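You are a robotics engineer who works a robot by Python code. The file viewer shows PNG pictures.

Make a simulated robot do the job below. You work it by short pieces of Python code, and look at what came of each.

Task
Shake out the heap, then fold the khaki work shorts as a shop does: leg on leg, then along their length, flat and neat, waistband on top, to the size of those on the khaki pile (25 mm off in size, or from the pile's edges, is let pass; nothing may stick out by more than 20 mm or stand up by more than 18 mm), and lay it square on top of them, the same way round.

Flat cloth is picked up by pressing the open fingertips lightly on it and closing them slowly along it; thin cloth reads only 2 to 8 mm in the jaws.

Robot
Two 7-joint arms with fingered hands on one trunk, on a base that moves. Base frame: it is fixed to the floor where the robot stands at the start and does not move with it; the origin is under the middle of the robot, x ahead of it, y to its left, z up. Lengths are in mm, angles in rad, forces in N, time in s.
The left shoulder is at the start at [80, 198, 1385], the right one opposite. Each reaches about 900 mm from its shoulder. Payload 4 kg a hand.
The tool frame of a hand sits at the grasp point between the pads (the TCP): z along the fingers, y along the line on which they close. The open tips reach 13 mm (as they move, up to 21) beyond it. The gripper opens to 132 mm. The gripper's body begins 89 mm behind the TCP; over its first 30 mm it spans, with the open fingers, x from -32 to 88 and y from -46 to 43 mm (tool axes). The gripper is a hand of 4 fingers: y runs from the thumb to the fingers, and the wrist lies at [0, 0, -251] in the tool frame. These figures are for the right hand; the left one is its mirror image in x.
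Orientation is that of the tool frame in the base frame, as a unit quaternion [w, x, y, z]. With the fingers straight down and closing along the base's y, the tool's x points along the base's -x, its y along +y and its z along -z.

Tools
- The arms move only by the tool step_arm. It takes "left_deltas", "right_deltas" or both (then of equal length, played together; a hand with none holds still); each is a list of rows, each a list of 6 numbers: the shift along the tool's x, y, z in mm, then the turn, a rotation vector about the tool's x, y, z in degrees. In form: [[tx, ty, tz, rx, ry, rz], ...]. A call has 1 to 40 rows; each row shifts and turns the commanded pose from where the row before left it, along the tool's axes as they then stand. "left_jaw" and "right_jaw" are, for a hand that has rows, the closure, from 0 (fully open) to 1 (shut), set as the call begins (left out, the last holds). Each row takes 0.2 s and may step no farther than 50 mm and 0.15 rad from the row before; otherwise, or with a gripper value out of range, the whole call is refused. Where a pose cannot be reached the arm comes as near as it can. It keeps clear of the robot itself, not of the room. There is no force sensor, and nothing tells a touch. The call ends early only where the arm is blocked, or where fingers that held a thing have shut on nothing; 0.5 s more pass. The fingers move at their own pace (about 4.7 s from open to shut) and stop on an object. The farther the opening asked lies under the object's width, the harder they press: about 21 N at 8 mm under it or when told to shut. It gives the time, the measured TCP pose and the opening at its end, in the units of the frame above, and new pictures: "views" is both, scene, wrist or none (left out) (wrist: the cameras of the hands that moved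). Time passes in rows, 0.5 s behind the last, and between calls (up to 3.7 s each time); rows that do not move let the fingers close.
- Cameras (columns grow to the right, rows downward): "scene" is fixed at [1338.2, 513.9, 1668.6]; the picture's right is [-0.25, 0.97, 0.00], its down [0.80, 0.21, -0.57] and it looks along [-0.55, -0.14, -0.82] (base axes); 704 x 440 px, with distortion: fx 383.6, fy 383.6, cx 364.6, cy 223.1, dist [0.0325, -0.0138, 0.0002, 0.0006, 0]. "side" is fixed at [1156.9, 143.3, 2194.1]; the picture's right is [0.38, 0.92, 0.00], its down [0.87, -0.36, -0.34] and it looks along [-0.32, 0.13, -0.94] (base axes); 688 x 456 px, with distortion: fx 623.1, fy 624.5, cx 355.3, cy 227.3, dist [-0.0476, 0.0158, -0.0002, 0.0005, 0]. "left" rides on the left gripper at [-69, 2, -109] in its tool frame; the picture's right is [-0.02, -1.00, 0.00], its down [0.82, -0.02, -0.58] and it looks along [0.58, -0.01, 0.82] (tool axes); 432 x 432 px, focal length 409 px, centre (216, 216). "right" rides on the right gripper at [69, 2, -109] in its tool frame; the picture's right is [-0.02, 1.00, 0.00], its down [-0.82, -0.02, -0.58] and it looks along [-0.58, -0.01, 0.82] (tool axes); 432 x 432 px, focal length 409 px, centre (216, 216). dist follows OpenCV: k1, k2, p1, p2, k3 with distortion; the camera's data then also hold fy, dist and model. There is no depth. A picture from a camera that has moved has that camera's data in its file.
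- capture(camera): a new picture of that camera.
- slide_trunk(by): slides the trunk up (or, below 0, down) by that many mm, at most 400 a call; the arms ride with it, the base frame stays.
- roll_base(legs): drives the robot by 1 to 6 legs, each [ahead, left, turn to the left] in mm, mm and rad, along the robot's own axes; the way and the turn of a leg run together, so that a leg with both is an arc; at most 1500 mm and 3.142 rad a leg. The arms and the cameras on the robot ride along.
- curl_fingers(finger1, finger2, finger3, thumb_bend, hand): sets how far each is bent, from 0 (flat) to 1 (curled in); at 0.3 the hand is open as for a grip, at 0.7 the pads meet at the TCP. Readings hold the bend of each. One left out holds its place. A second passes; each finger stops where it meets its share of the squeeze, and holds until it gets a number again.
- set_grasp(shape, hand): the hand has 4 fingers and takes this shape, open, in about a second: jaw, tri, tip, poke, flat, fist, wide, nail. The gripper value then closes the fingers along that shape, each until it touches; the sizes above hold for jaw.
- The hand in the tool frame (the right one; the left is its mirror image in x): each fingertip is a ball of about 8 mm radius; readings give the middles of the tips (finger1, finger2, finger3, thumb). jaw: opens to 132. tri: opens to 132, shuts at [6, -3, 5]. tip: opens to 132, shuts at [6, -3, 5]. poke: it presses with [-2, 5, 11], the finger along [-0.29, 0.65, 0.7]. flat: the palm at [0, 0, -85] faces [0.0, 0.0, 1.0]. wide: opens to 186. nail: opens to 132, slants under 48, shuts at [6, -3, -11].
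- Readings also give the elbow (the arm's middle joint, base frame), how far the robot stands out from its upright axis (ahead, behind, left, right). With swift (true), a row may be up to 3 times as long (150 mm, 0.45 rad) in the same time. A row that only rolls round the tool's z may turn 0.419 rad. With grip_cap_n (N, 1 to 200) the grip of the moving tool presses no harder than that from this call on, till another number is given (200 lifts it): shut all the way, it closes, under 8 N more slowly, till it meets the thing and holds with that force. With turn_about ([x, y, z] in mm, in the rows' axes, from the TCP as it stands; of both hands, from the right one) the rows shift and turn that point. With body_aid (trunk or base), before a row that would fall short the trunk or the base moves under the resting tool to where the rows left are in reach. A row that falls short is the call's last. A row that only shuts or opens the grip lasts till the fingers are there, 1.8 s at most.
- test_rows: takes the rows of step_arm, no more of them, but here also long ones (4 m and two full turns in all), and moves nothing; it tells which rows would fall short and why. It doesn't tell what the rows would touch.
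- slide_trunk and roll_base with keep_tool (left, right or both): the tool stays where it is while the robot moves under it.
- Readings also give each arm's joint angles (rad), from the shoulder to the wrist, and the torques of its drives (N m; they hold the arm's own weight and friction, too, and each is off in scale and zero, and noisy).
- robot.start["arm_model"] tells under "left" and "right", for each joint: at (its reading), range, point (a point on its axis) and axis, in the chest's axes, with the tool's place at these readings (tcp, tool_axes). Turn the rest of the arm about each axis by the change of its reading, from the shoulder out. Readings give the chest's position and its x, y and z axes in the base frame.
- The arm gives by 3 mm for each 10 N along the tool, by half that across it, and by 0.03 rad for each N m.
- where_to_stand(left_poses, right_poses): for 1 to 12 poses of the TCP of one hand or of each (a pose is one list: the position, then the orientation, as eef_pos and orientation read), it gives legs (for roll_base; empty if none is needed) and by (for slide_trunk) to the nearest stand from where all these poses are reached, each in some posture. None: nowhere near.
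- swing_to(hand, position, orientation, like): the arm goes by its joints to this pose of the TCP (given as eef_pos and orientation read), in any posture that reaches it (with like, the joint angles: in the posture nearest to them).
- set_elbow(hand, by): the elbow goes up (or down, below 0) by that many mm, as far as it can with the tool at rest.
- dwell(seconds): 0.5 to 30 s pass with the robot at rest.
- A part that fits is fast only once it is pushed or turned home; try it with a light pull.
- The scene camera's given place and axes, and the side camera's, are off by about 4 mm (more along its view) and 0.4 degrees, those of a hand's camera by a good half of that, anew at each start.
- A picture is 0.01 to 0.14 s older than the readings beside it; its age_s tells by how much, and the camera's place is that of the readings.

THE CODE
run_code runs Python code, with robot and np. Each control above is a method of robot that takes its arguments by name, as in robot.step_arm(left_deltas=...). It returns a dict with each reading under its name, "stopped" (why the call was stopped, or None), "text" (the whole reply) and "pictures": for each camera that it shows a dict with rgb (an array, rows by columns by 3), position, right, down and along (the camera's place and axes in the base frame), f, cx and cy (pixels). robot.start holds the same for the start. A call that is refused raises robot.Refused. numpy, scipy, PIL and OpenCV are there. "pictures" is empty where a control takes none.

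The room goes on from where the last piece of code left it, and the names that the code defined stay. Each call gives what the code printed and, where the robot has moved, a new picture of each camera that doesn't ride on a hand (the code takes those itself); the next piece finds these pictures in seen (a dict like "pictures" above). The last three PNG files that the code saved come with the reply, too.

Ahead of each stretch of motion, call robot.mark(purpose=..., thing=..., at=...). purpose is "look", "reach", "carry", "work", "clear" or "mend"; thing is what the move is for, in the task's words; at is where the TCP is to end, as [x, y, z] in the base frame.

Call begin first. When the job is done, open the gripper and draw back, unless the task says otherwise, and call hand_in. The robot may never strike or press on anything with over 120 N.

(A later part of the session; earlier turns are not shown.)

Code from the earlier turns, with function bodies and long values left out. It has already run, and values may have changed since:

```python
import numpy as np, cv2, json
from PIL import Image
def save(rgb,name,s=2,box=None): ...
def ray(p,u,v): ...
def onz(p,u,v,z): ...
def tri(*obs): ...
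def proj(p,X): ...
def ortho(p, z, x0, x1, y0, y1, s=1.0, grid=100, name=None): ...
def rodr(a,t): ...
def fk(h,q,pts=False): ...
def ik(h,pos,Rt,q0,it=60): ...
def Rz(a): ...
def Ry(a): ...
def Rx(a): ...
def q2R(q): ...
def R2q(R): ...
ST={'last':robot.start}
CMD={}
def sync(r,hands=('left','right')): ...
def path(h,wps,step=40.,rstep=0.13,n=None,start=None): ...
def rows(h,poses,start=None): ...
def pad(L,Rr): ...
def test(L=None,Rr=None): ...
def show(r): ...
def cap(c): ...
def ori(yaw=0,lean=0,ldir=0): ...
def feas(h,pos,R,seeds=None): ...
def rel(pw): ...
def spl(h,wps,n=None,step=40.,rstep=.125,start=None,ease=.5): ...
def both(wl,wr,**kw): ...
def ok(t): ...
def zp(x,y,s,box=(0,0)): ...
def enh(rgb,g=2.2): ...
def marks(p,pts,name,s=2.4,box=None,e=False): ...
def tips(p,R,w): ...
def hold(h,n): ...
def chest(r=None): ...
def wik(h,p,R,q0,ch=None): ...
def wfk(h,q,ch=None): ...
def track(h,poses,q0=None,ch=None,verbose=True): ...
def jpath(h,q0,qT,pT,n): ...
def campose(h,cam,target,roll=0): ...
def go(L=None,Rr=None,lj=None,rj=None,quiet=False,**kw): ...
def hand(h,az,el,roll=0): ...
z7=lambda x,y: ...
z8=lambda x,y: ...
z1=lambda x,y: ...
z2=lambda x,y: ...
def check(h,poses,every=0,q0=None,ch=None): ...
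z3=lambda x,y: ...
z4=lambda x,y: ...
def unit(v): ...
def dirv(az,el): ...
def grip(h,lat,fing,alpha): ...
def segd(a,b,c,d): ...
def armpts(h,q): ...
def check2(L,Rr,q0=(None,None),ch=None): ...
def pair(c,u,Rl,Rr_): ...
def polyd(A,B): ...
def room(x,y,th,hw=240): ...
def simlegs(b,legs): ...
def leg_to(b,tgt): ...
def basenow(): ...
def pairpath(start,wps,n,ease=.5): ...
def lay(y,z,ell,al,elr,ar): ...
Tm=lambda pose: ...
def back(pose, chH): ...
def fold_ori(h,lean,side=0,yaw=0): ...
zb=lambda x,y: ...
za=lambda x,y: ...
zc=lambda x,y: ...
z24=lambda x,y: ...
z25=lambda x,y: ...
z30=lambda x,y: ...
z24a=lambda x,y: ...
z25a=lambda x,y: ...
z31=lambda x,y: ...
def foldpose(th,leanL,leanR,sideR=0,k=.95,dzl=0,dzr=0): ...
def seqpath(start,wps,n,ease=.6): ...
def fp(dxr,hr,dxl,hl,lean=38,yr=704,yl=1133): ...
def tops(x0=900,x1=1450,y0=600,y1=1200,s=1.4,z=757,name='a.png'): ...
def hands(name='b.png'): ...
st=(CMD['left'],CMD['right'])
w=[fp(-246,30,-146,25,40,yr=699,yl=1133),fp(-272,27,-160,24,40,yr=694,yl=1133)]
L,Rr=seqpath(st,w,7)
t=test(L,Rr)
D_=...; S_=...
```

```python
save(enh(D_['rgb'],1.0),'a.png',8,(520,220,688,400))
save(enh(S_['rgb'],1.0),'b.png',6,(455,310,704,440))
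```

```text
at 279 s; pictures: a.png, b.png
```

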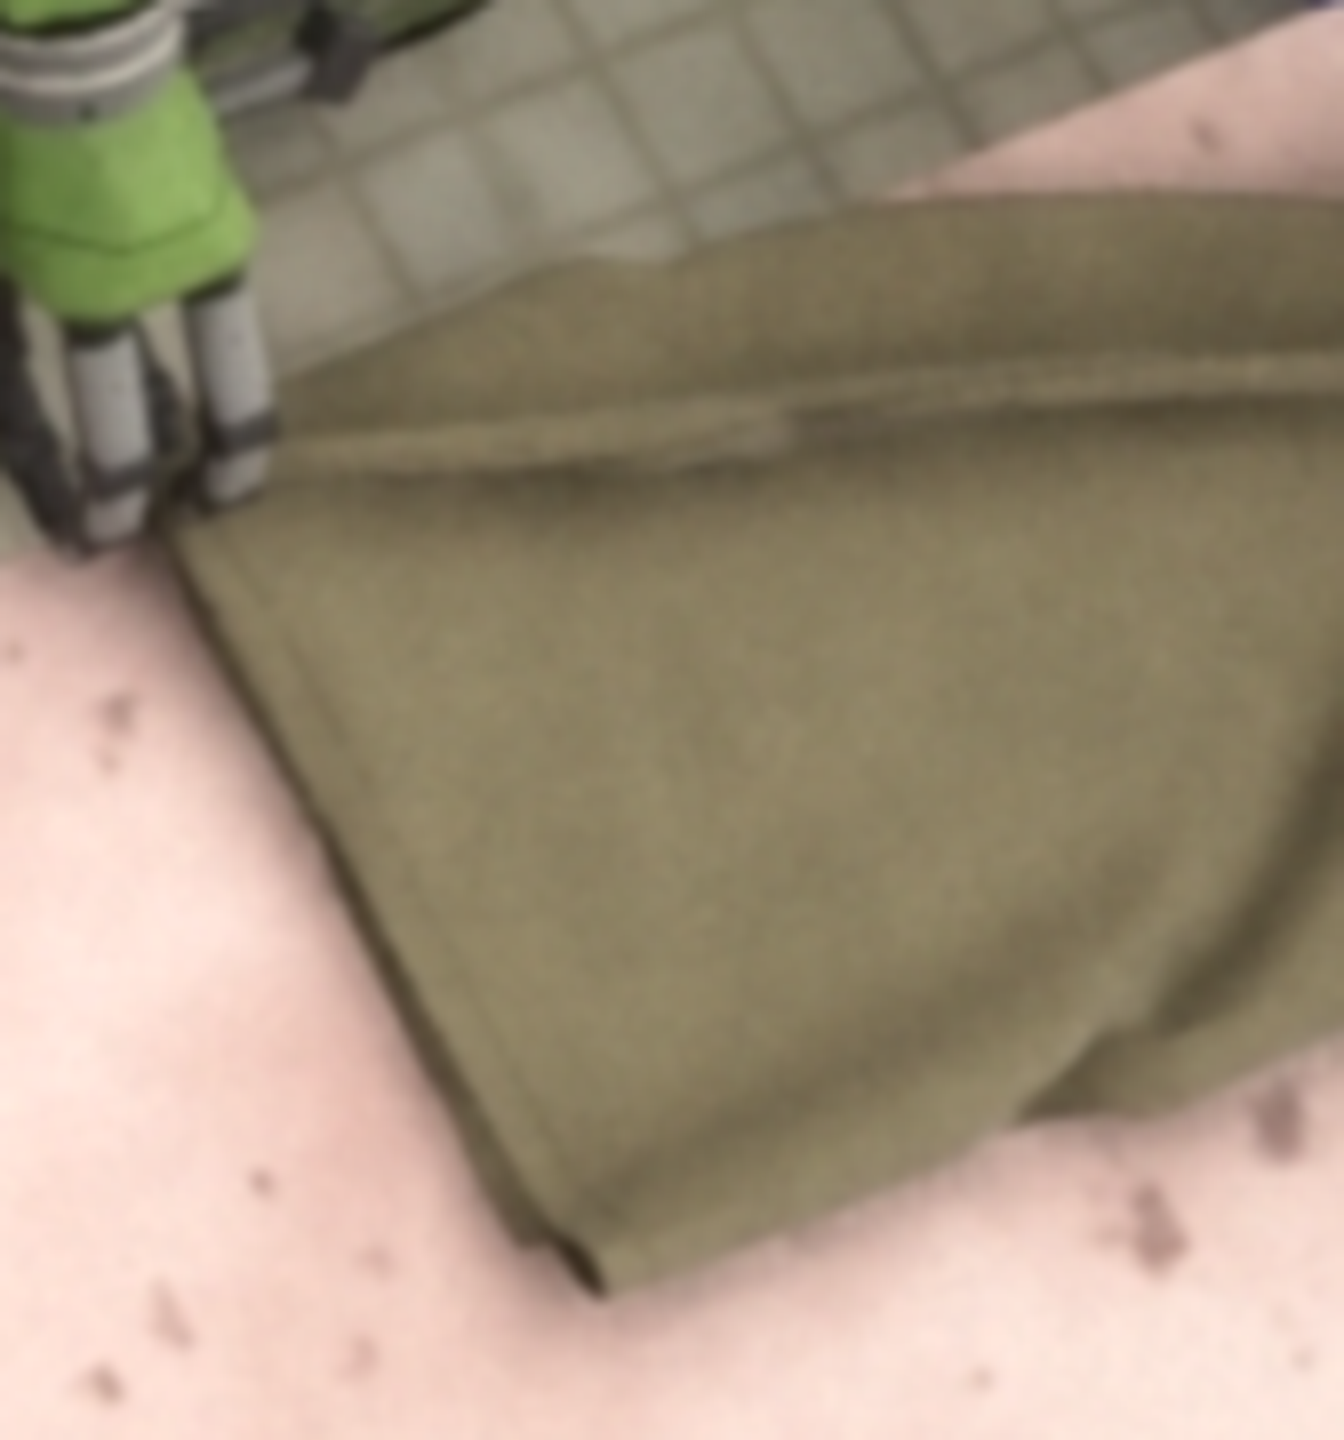

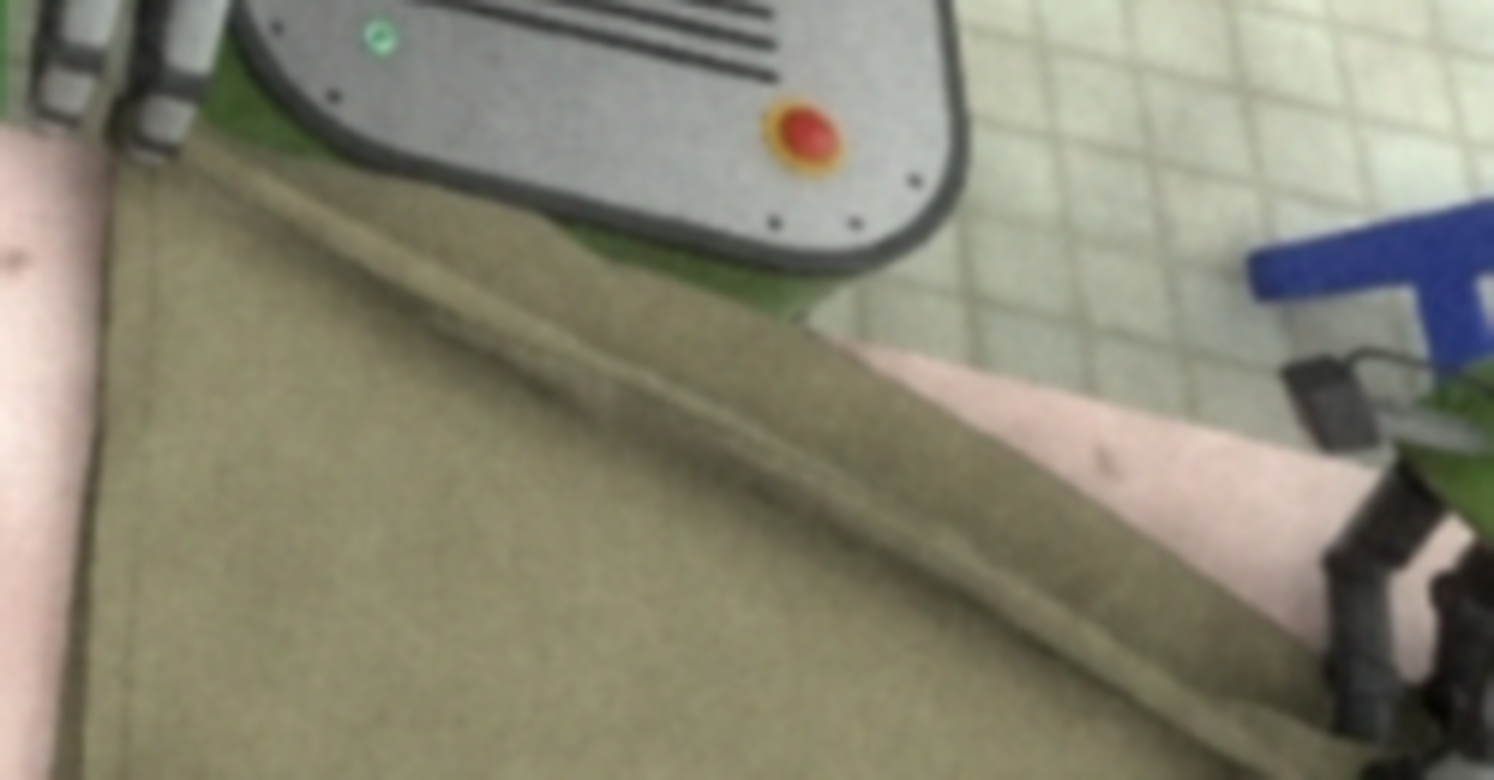

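```python
A,B=hands()
for z in (757,765,772):
    print(z,[onz(A,*zp(x,y,1.8),z).round(0).tolist() for x,y in [(35,263),(3,100),(100,275),(640,420),(690,260),(330,345)]])
Image.fromarray(np.hstack([ortho(A,760,950,1350,950,1250,2,grid=50),ortho(B,760,900,1300,600,900,2,grid=50)])).save('a.png')
```

```text
757 [[1266.0, 1181.0, 757.0], [1257.0, 1123.0, 757.0], [1221.0, 1171.0, 757.0], [1046.0, 1139.0, 757.0], [1045.0, 1109.0, 757.0], [1120.0, 1155.0, 757.0]]
765 [[1247.0, 1172.0, 765.0], [1239.0, 1119.0, 765.0], [1206.0, 1163.0, 765.0], [1043.0, 1133.0, 765.0], [1043.0, 1105.0, 765.0], [1112.0, 1148.0, 765.0]]
772 [[1231.0, 1164.0, 772.0], [1223.0, 1115.0, 772.0], [1192.0, 1155.0, 772.0], [1041.0, 1128.0, 772.0], [1041.0, 1102.0, 772.0], [1105.0, 1142.0, 772.0]]
at 279 s; pictures: b.png, a.png
```

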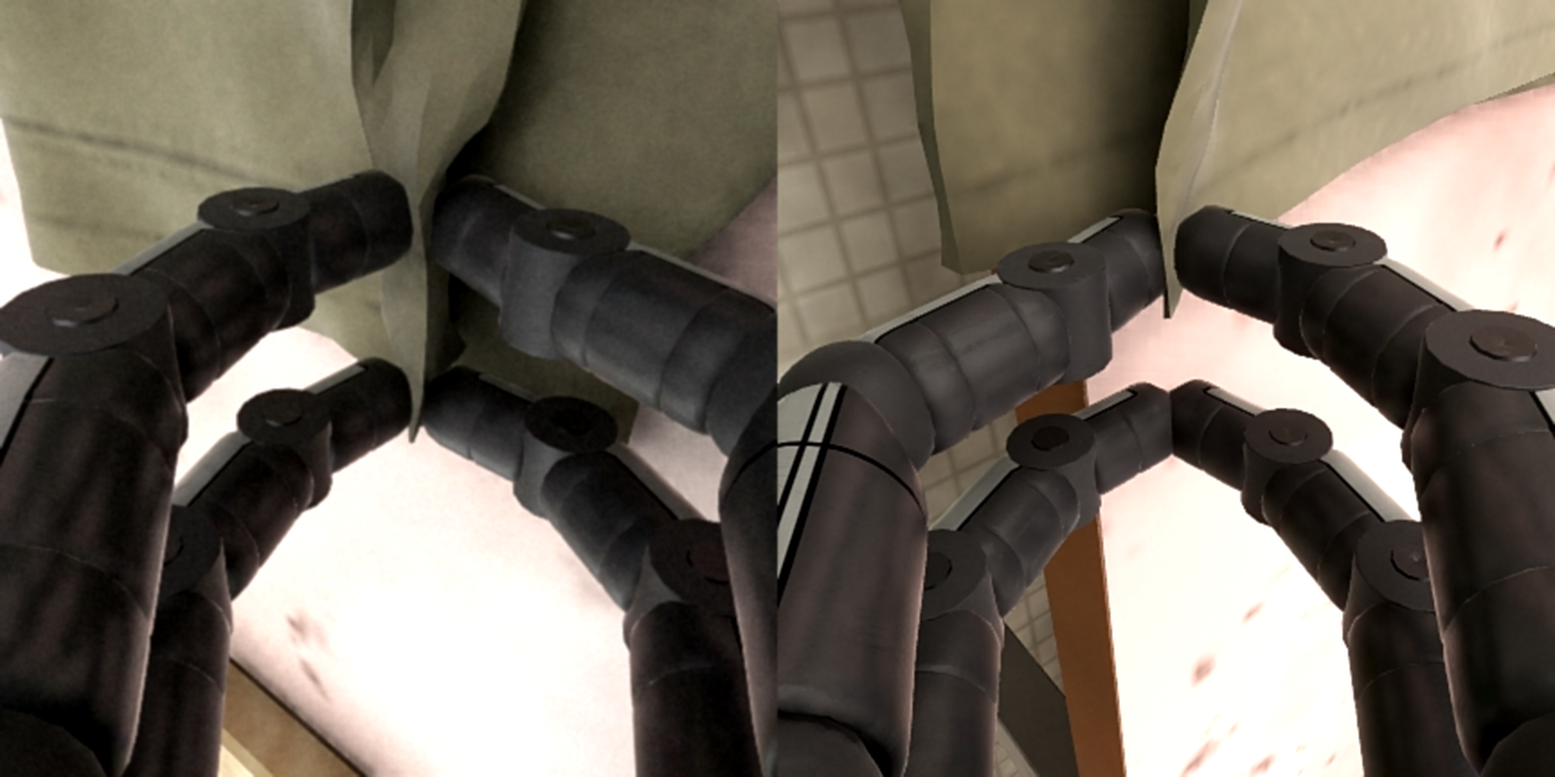

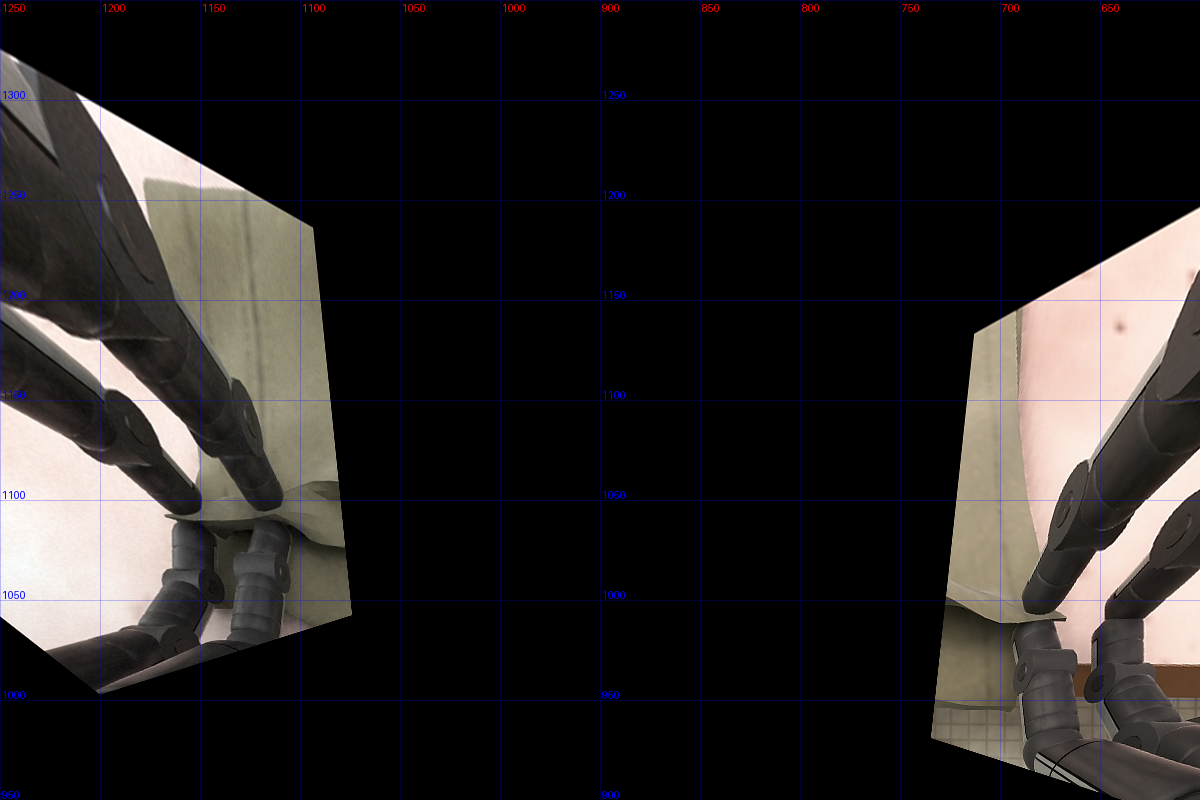

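```python
robot.mark(purpose='work',thing='khaki work shorts',at=[950,677,775])
st=(CMD['left'],CMD['right'])
w=[fp(-294,21,-172,25,52,yr=695,yl=1130)]
L,Rr=seqpath(st,w,4)
check2(L,Rr)
t=test(L,Rr)
```

```text
left n 4 maxerr 0.0 elbow x min 87 j3 x min -5 wrist dist 388..399 j5 -0.09..0.12 j6 -1.44..-1.21 j7 0.83..0.86 end [-0.46 -0.6   1.03  1.4  -0.09 -1.21  0.86]
right n 4 maxerr 0.0 elbow x min 53 j3 x min 33 wrist dist 343..346 j5 1.07..1.17 j6 -1.83..-1.62 j7 -0.34..-0.07 end [ 0.89 -0.45  0.42  2.    1.17 -1.62 -0.34]
arm gap [351, 336] hand dist 469..470
every row is in reach
left fingertips at the last pose, as now bent (base frame): [[1079.0, 1112.0, 781.0], [1079.0, 1148.0, 779.0], [1068.0, 1148.0, 768.0], [1068.0, 1112.0, 768.0]]
right fingertips at the last pose, as now bent (base frame): [[957.0, 696.0, 777.0], [956.0, 660.0, 775.0], [949.0, 660.0, 767.0], [949.0, 696.0, 767.0]]
at 279 s; pictures: scene, side
```

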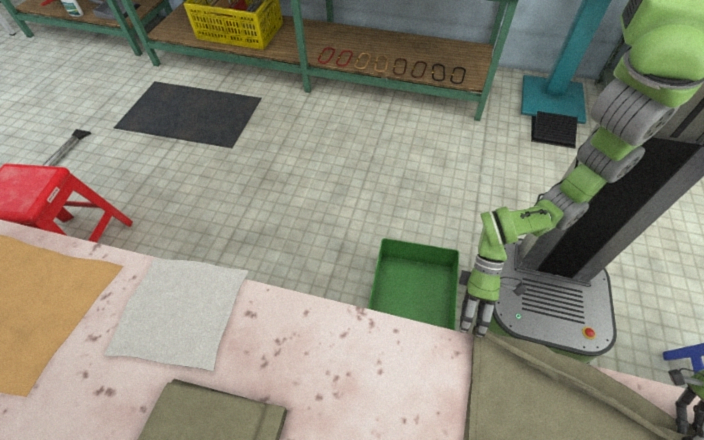

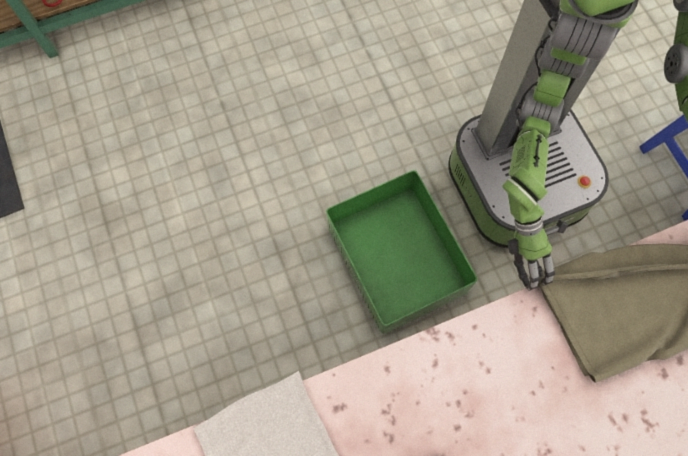

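```python
robot.mark(purpose='work',thing='khaki work shorts',at=[950,677,775])
r=robot.roll_base(legs=[[-70,0,0]],keep_tool='both');ST['last']=r;sync(r);show(r)
st=(CMD['left'],CMD['right'])
w=[fp(-294,21,-172,25,52,yr=695,yl=1130)]
L,Rr=seqpath(st,w,4)
check2(L,Rr)
t=test(L,Rr)
if ok(t):
    go(L,Rr)
    D_,S_=tops();hands()
```

```text
t 281.1 stopped None base [442.5, 1072.1, -0.002] chest [444.8, 1073.2, 1162.7]
  left [1083.8, 1132.4, 778.3] err [0. 0. 0.] 0.0 w 0.0 q [-0.33, -0.19, 1.05, 1.02, 0.19, -1.44, 0.75] elb [636.0, 1232.0, 915.0]
  right [971.7, 676.6, 781.9] err [0. 0. 0.] 0.0 w 0.0 q [0.6, -0.17, 0.53, 1.73, 0.94, -1.8, 0.05] elb [576.0, 839.0, 853.0]
left n 4 maxerr 0.5 elbow x min 144 j3 x min 25 wrist dist 439..456 j5 -0.04..0.15 j6 -1.38..-1.16 j7 0.74..0.76 end [-0.38 -0.35  0.99  1.19 -0.04 -1.16  0.76]
right n 4 maxerr 0.0 elbow x min 84 j3 x min 41 wrist dist 380..390 j5 0.94..1.01 j6 -1.74..-1.51 j7 -0.24..-0.00 end [ 0.71 -0.3   0.42  1.86  1.01 -1.51 -0.24]
arm gap [371, 364] hand dist 469..469
every row is in reach
left fingertips at the last pose, as now bent (base frame): [[1079.0, 1112.0, 780.0], [1079.0, 1148.0, 778.0], [1068.0, 1148.0, 768.0], [1068.0, 1112.0, 768.0]]
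right fingertips at the last pose, as now bent (base frame): [[957.0, 695.0, 777.0], [955.0, 659.0, 774.0], [949.0, 659.0, 767.0], [949.0, 695.0, 767.0]]
t 282.4 stopped None base [442.5, 1072.1, -0.002] chest [444.3, 1073.5, 1162.7]
  left [1069.1, 1129.9, 778.3] err [-1.  -0.1 -0.3] 0.1 w 0.0 q [-0.38, -0.36, 0.99, 1.2, -0.05, -1.16, 0.77] elb [588.0, 1245.0, 891.0]
  right [948.2, 677.9, 774.6] err [0.1 0.9 0. ] 0.2 w 0.0 q [0.71, -0.3, 0.43, 1.86, 1.01, -1.51, -0.24] elb [527.0, 872.0, 841.0]
at 283 s; pictures: scene, side, a.png, b.png
```

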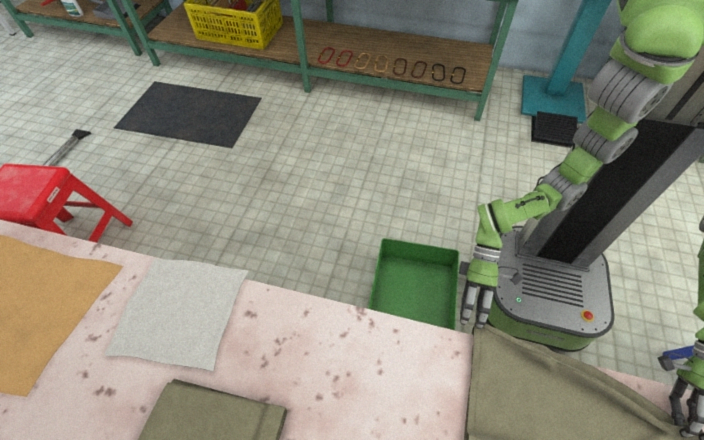

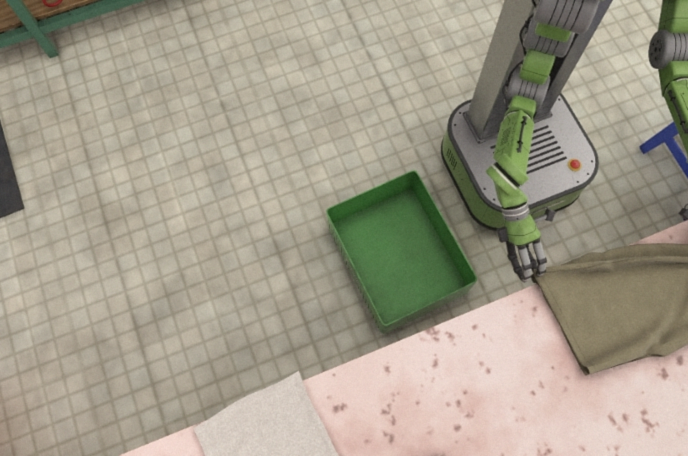

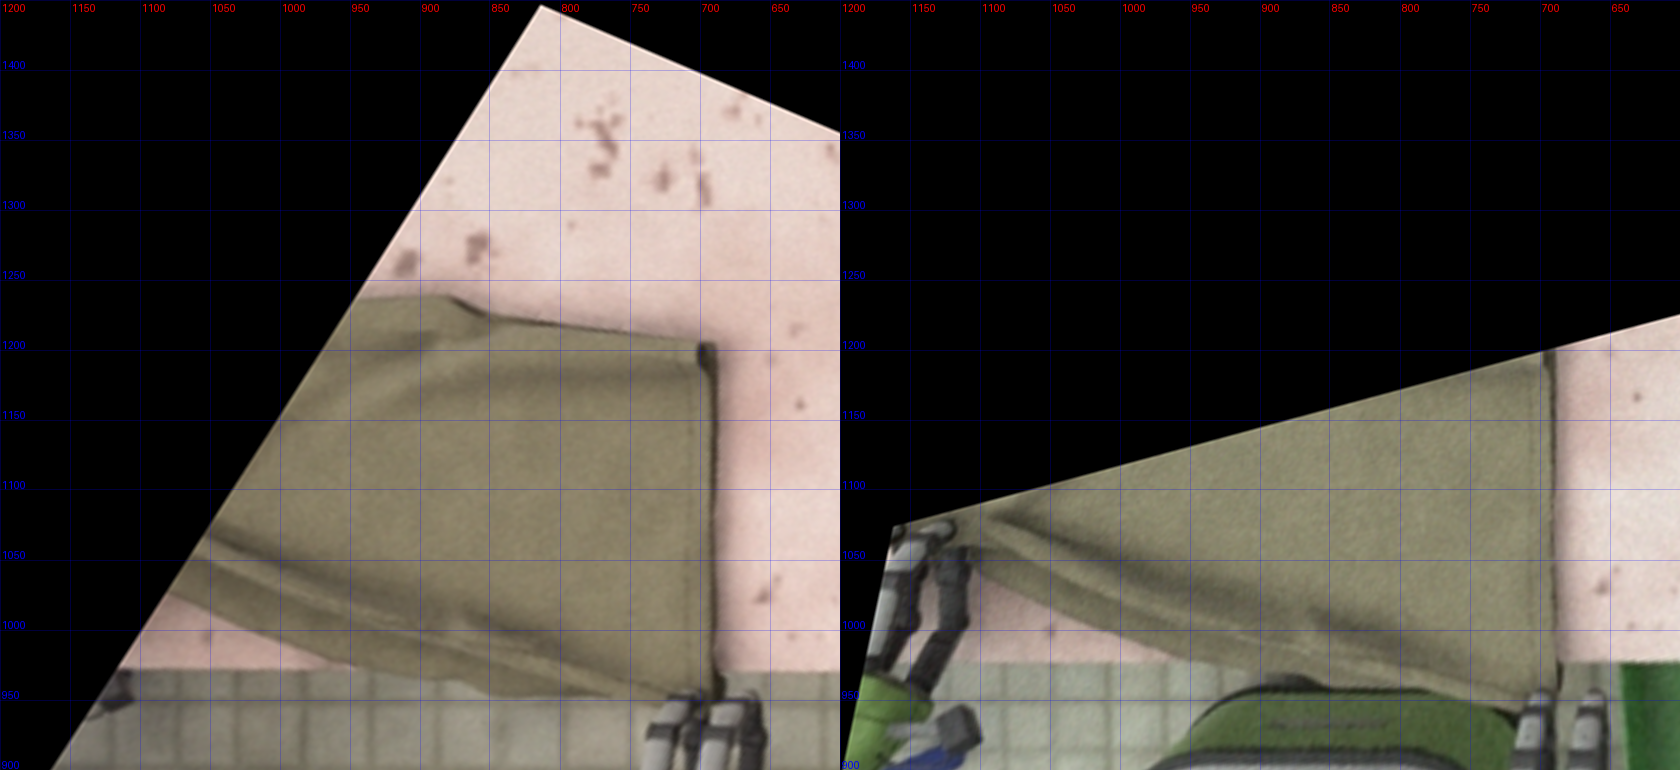

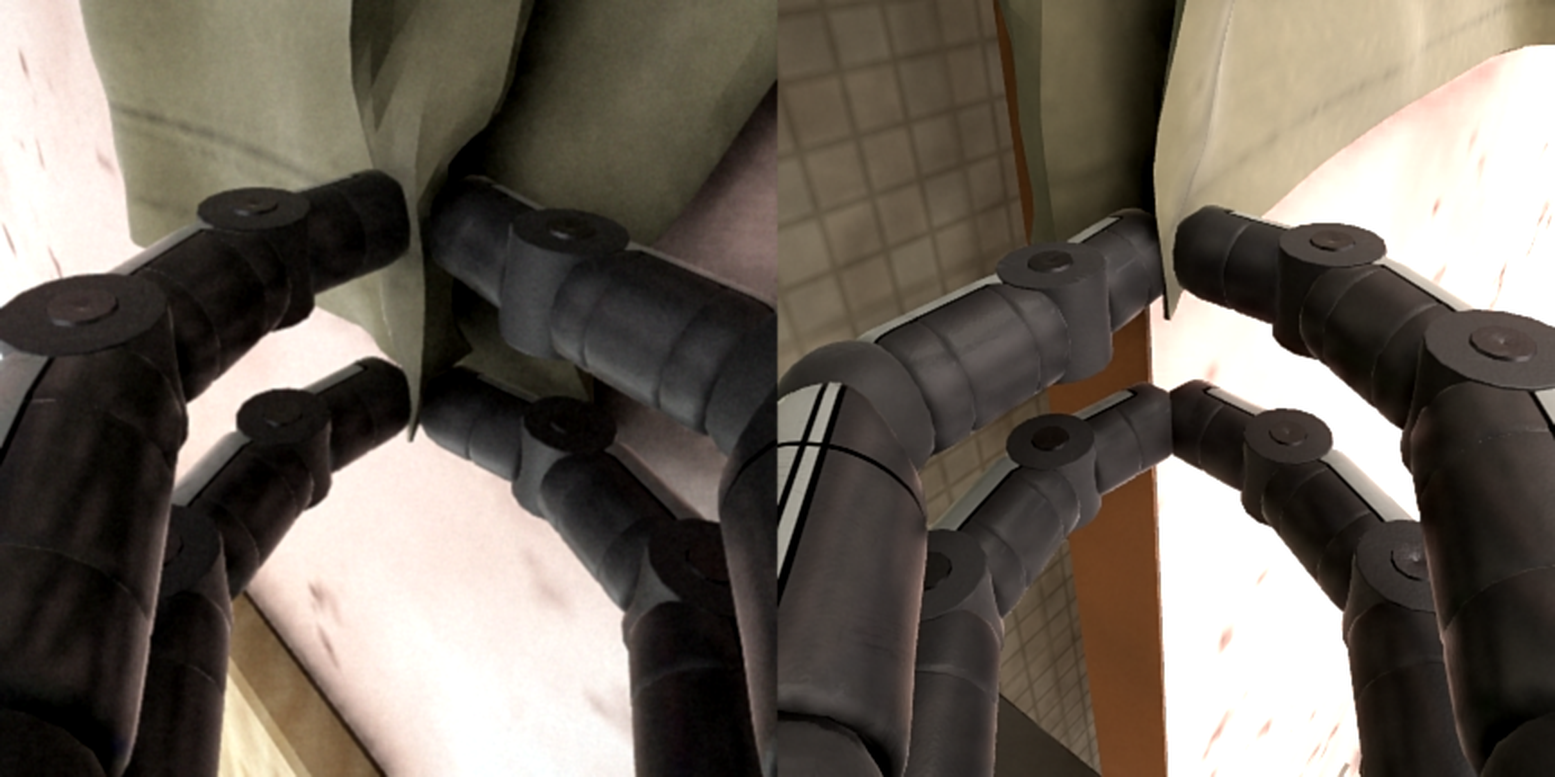

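```python
pl,Rl=CMD['left'];pr,Rr_=CMD['right']
robot.mark(purpose='clear',thing='khaki work shorts',at=(pr-Rr_[:,2]*60+[0,0,25]).round().tolist())
L=path('left',[(pl+[-2,0,6],None,3),(pl+[-2,0,6],None,3),(pl+[-2,0,6]-Rl[:,2]*25,None,2),(pl-Rl[:,2]*60+[0,0,25],None,2)])
Rr=path('right',[(pr+[-2,0,3],None,3),(pr+[-2,0,3],None,3),(pr+[-2,0,3]-Rr_[:,2]*25,None,2),(pr-Rr_[:,2]*45+[0,0,30],None,2)])
check2(L,Rr)
t=test(L,Rr)
if ok(t):
    go(L,Rr,lj=.78,rj=.78)
    D_,S_=tops();hands()
```

```text
left n 10 maxerr 0.4 elbow x min 114 j3 x min 0 wrist dist 371..438 j5 -0.04..0.02 j6 -1.37..-1.16 j7 0.76..0.82 end [-0.43 -0.54  1.15  1.39  0.02 -1.37  0.82]
right n 10 maxerr 0.2 elbow x min 76 j3 x min 35 wrist dist 326..380 j5 1.01..1.15 j6 -1.75..-1.51 j7 -0.24..-0.10 end [ 0.8  -0.38  0.55  1.99  1.15 -1.75 -0.1 ]
arm gap [360, 360, 360, 356, 349] hand dist 466..469
every row is in reach
left fingertips at the last pose, as now bent (base frame): [[1032.0, 1112.0, 842.0], [1032.0, 1148.0, 841.0], [1020.0, 1148.0, 830.0], [1021.0, 1112.0, 831.0]]
right fingertips at the last pose, as now bent (base frame): [[921.0, 695.0, 834.0], [920.0, 659.0, 831.0], [913.0, 659.0, 824.0], [913.0, 695.0, 824.0]]
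t 286.1 stopped None base [442.5, 1072.1, -0.002] chest [444.1, 1073.4, 1162.7]
  left [1022.7, 1129.3, 840.9] err [-0.1 -0.7  0.4] 0.3 w 29.3 q [-0.44, -0.54, 1.15, 1.39, 0.01, -1.38, 0.83] elb [559.0, 1255.0, 902.0]
  right [913.3, 677.3, 832.2] err [ 0.7  0.3 -0.1] 0.3 w 29.6 q [0.8, -0.39, 0.56, 1.98, 1.14, -1.75, -0.1] elb [524.0, 875.0, 848.0]
at 286 s; pictures: scene, side, a.png, b.png
```

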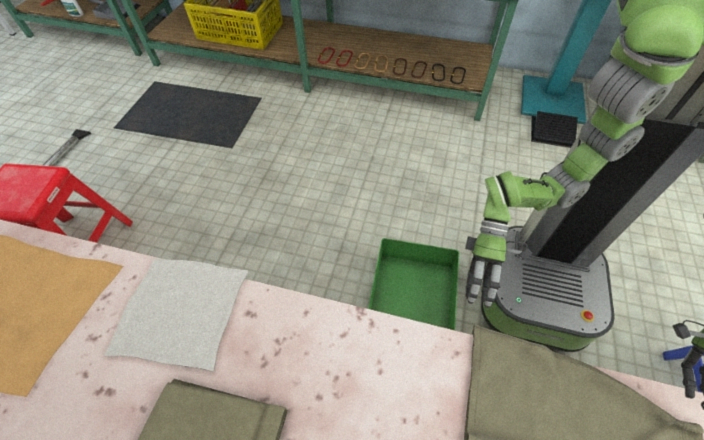

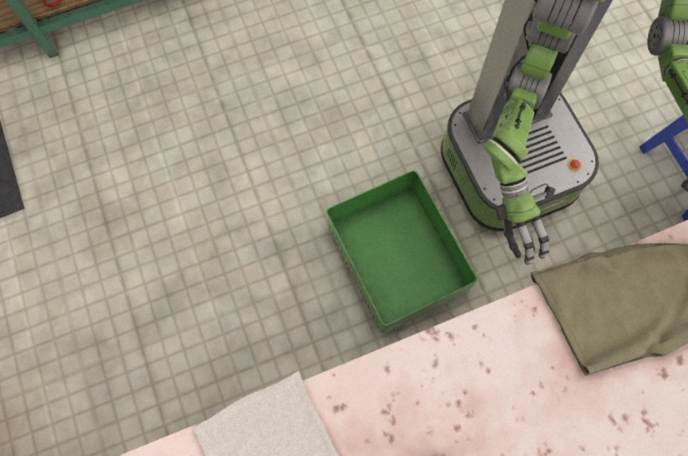

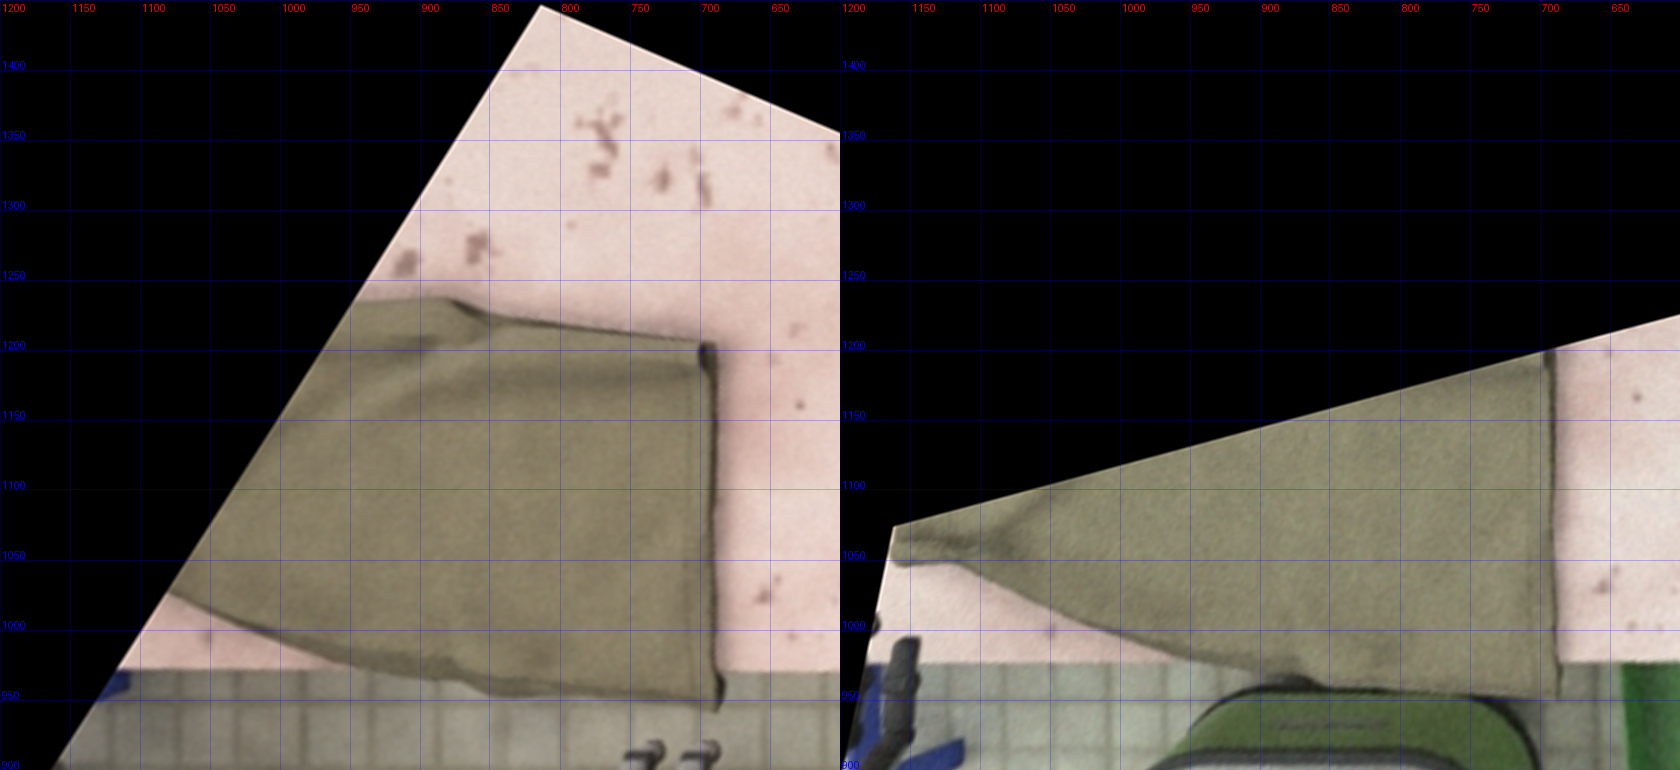

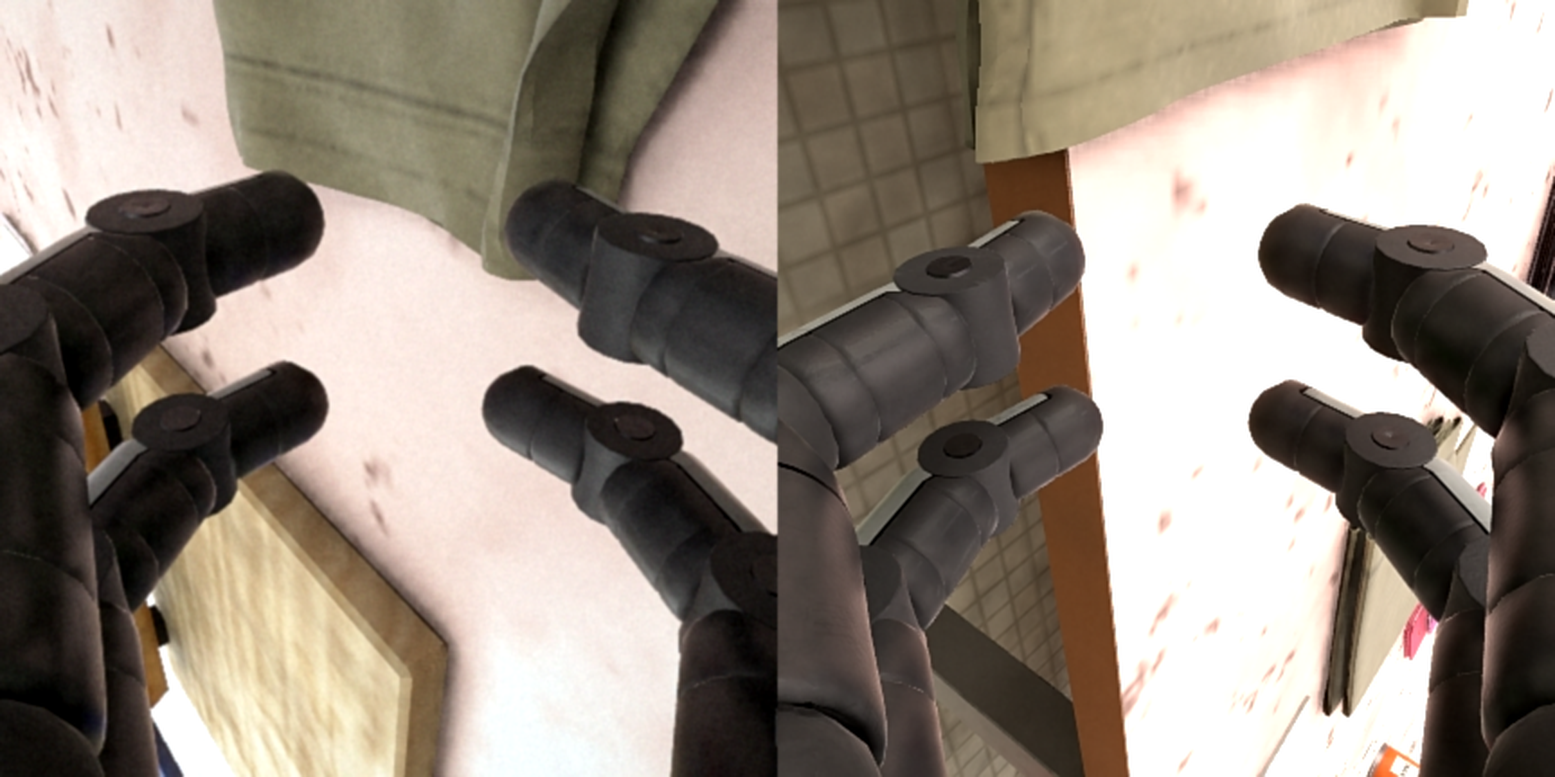

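```python
A=cap('left');B=cap('right')
save(enh(A['rgb'],1.5),'a.png',5,(170,0,432,200))
save(enh(S_['rgb'],1.3),'b.png',12,(620,370,704,440))
save(enh(D_['rgb'],2.0),'c.png',7,(520,230,688,390))
for z in (757,765,775,785):
    print(z,[onz(A,*zp(x,y,1.8),z).round(0).tolist() for x,y in [(245,163),(222,50),(485,268),(520,278),(530,60),(620,190),(420,215)]])
```

```text
757 [[1234.0, 1168.0, 757.0], [1246.0, 1124.0, 757.0], [1082.0, 1159.0, 757.0], [1067.0, 1156.0, 757.0], [1074.0, 1098.0, 757.0], [1040.0, 1121.0, 757.0], [1113.0, 1152.0, 757.0]]
765 [[1218.0, 1163.0, 765.0], [1230.0, 1120.0, 765.0], [1074.0, 1153.0, 765.0], [1060.0, 1151.0, 765.0], [1067.0, 1096.0, 765.0], [1035.0, 1118.0, 765.0], [1104.0, 1147.0, 765.0]]
775 [[1199.0, 1155.0, 775.0], [1210.0, 1116.0, 775.0], [1065.0, 1147.0, 775.0], [1052.0, 1145.0, 775.0], [1058.0, 1093.0, 775.0], [1028.0, 1114.0, 775.0], [1093.0, 1141.0, 775.0]]
785 [[1180.0, 1148.0, 785.0], [1189.0, 1112.0, 785.0], [1055.0, 1140.0, 785.0], [1044.0, 1138.0, 785.0], [1049.0, 1091.0, 785.0], [1021.0, 1110.0, 785.0], [1081.0, 1135.0, 785.0]]
at 286 s; pictures: a.png, b.png, c.png
```

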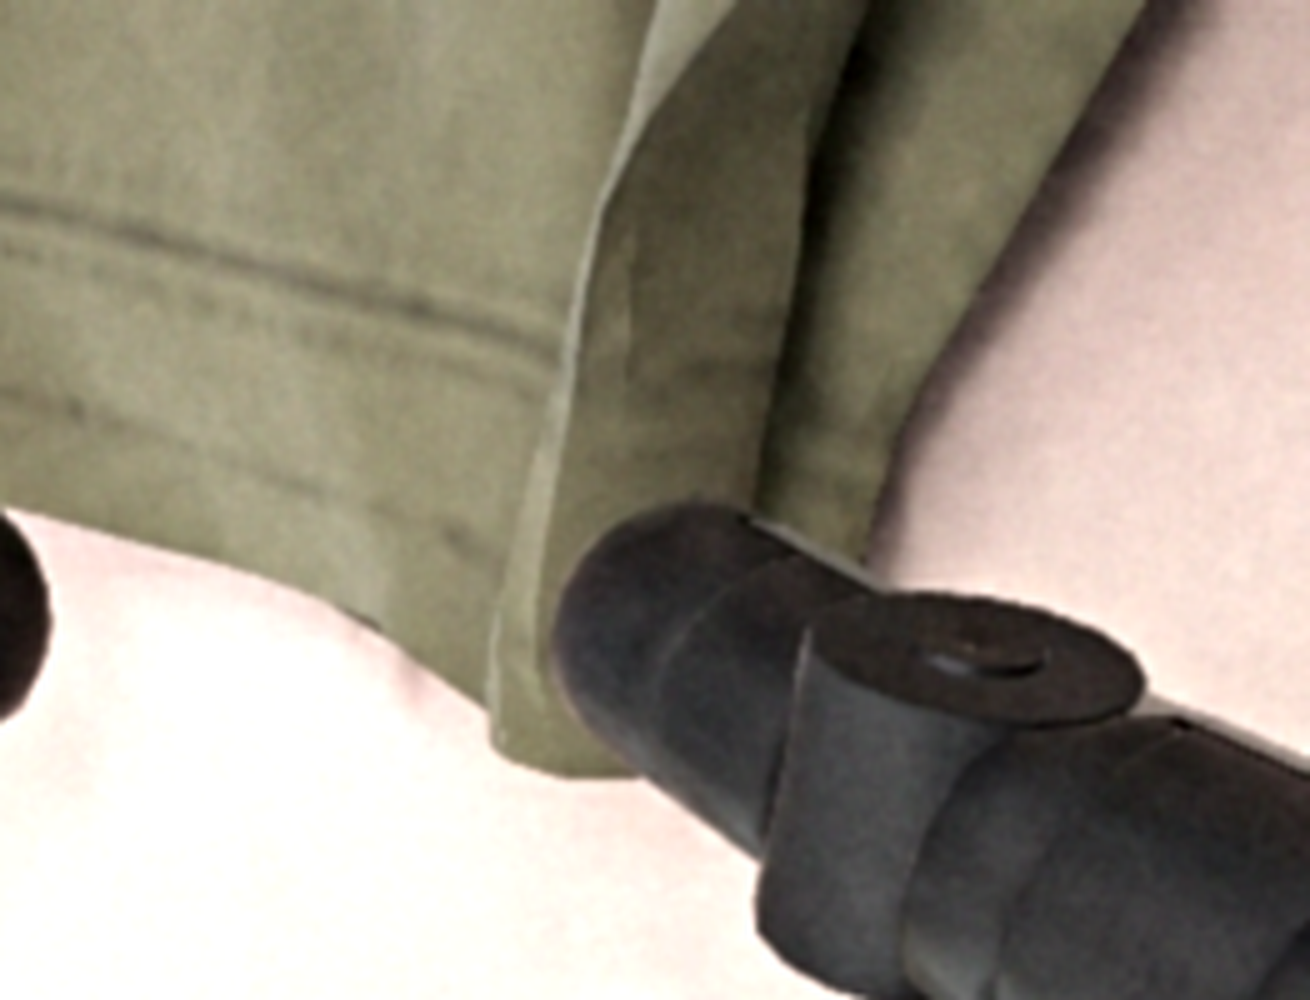

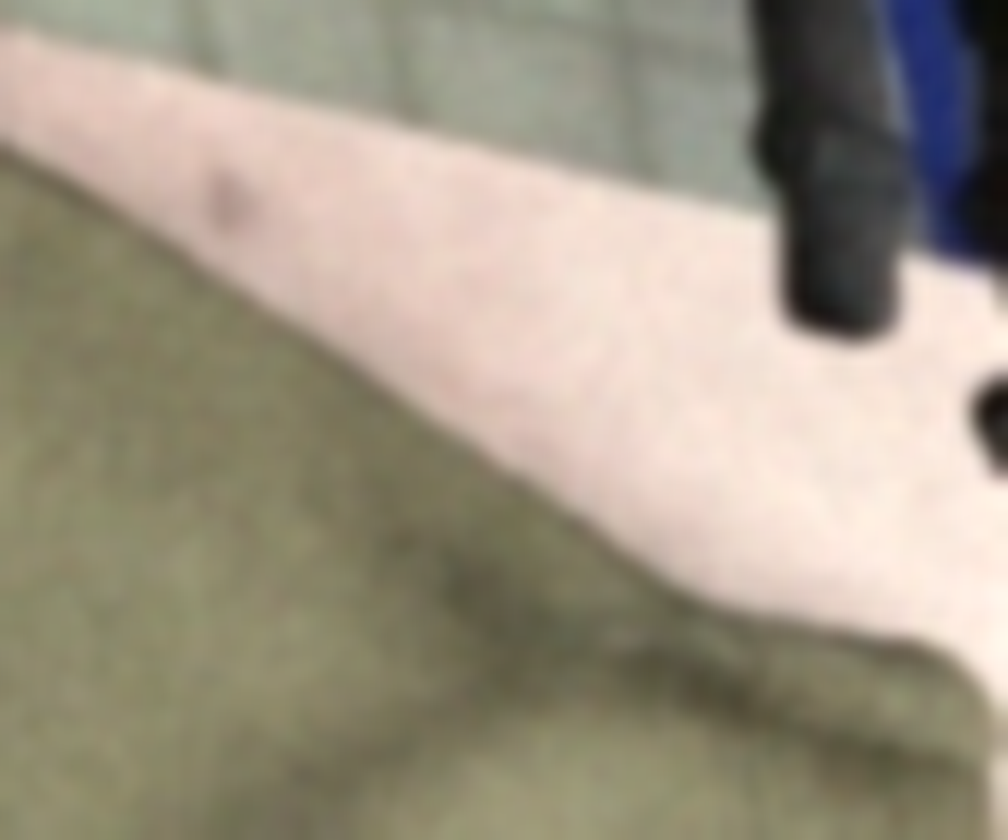

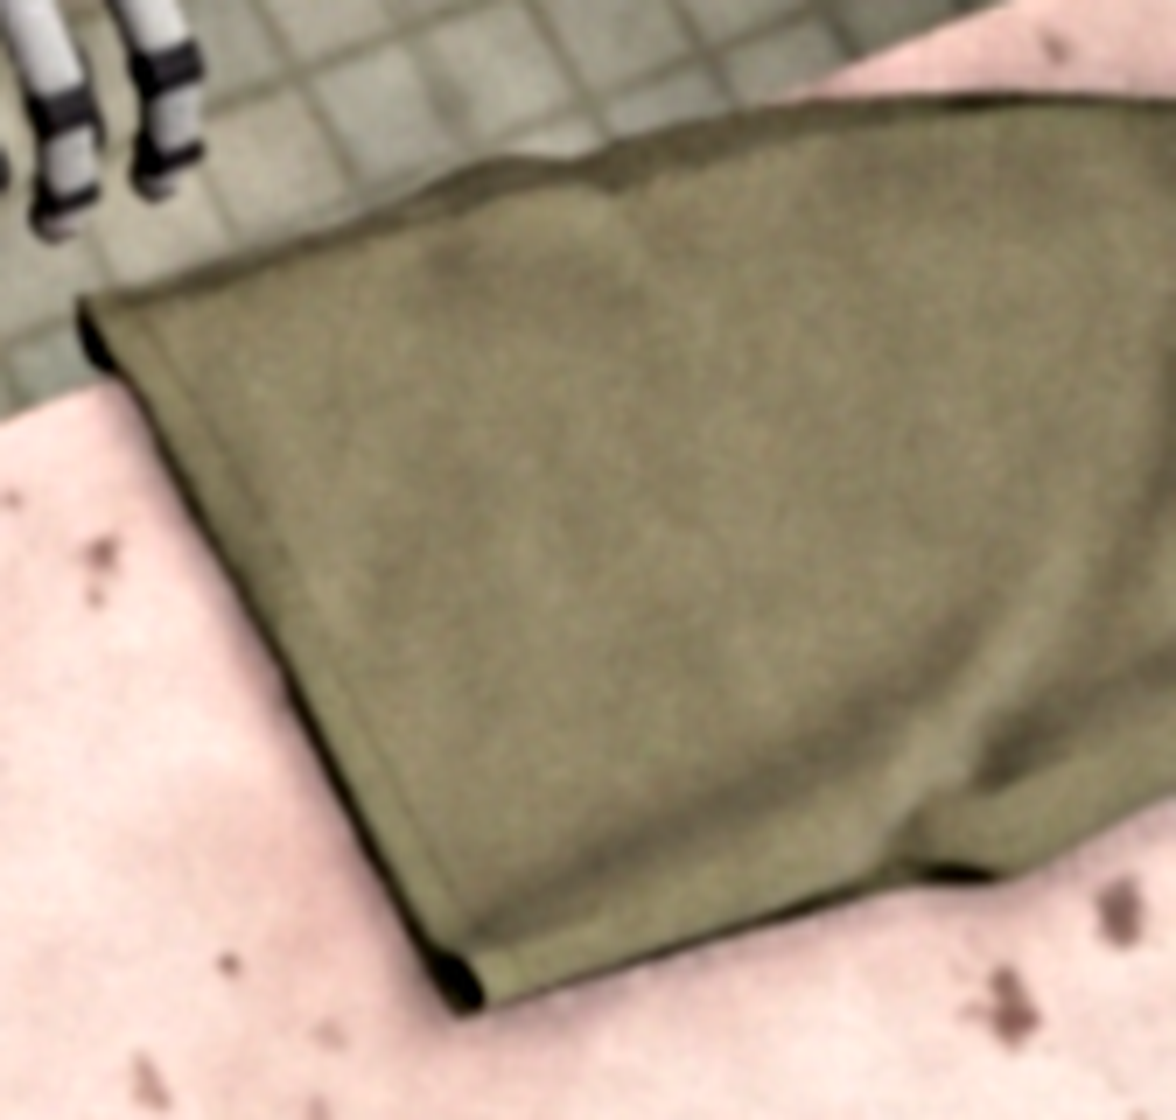

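```python
for a,s_ in [((605,205),(590,640)),((497,745),(985,720)),((497,745),(985,760)),((920,385),(700,598)),((605,205),(620,660))]:
    print(a,s_,tri((A,*zp(*a,5,(170,0))),(S_,*zp(*s_,12,(620,370)))))
print(A['position'])
# view of the pile from the right hand camera
save(enh(B['rgb'],1.0),'a.png',6,(270,200,432,432))
```

```text
(605, 205) (590, 640) (array([1063.2, 1095.1,  768.7]), [3.1, 3.1])
(497, 745) (985, 720) (array([1062. , 1145.7,  778.6]), [1.0, 1.0])
(497, 745) (985, 760) (array([1066.8, 1148.8,  773.2]), [0.6, 0.6])
(920, 385) (700, 598) (array([1044.9, 1115.4,  752.4]), [5.6, 5.6])
(605, 205) (620, 660) (array([1064.9, 1097.2,  768.4]), [1.0, 1.0])
[ 938.7 1059.1  909.3]
at 286 s; pictures: a.png
```

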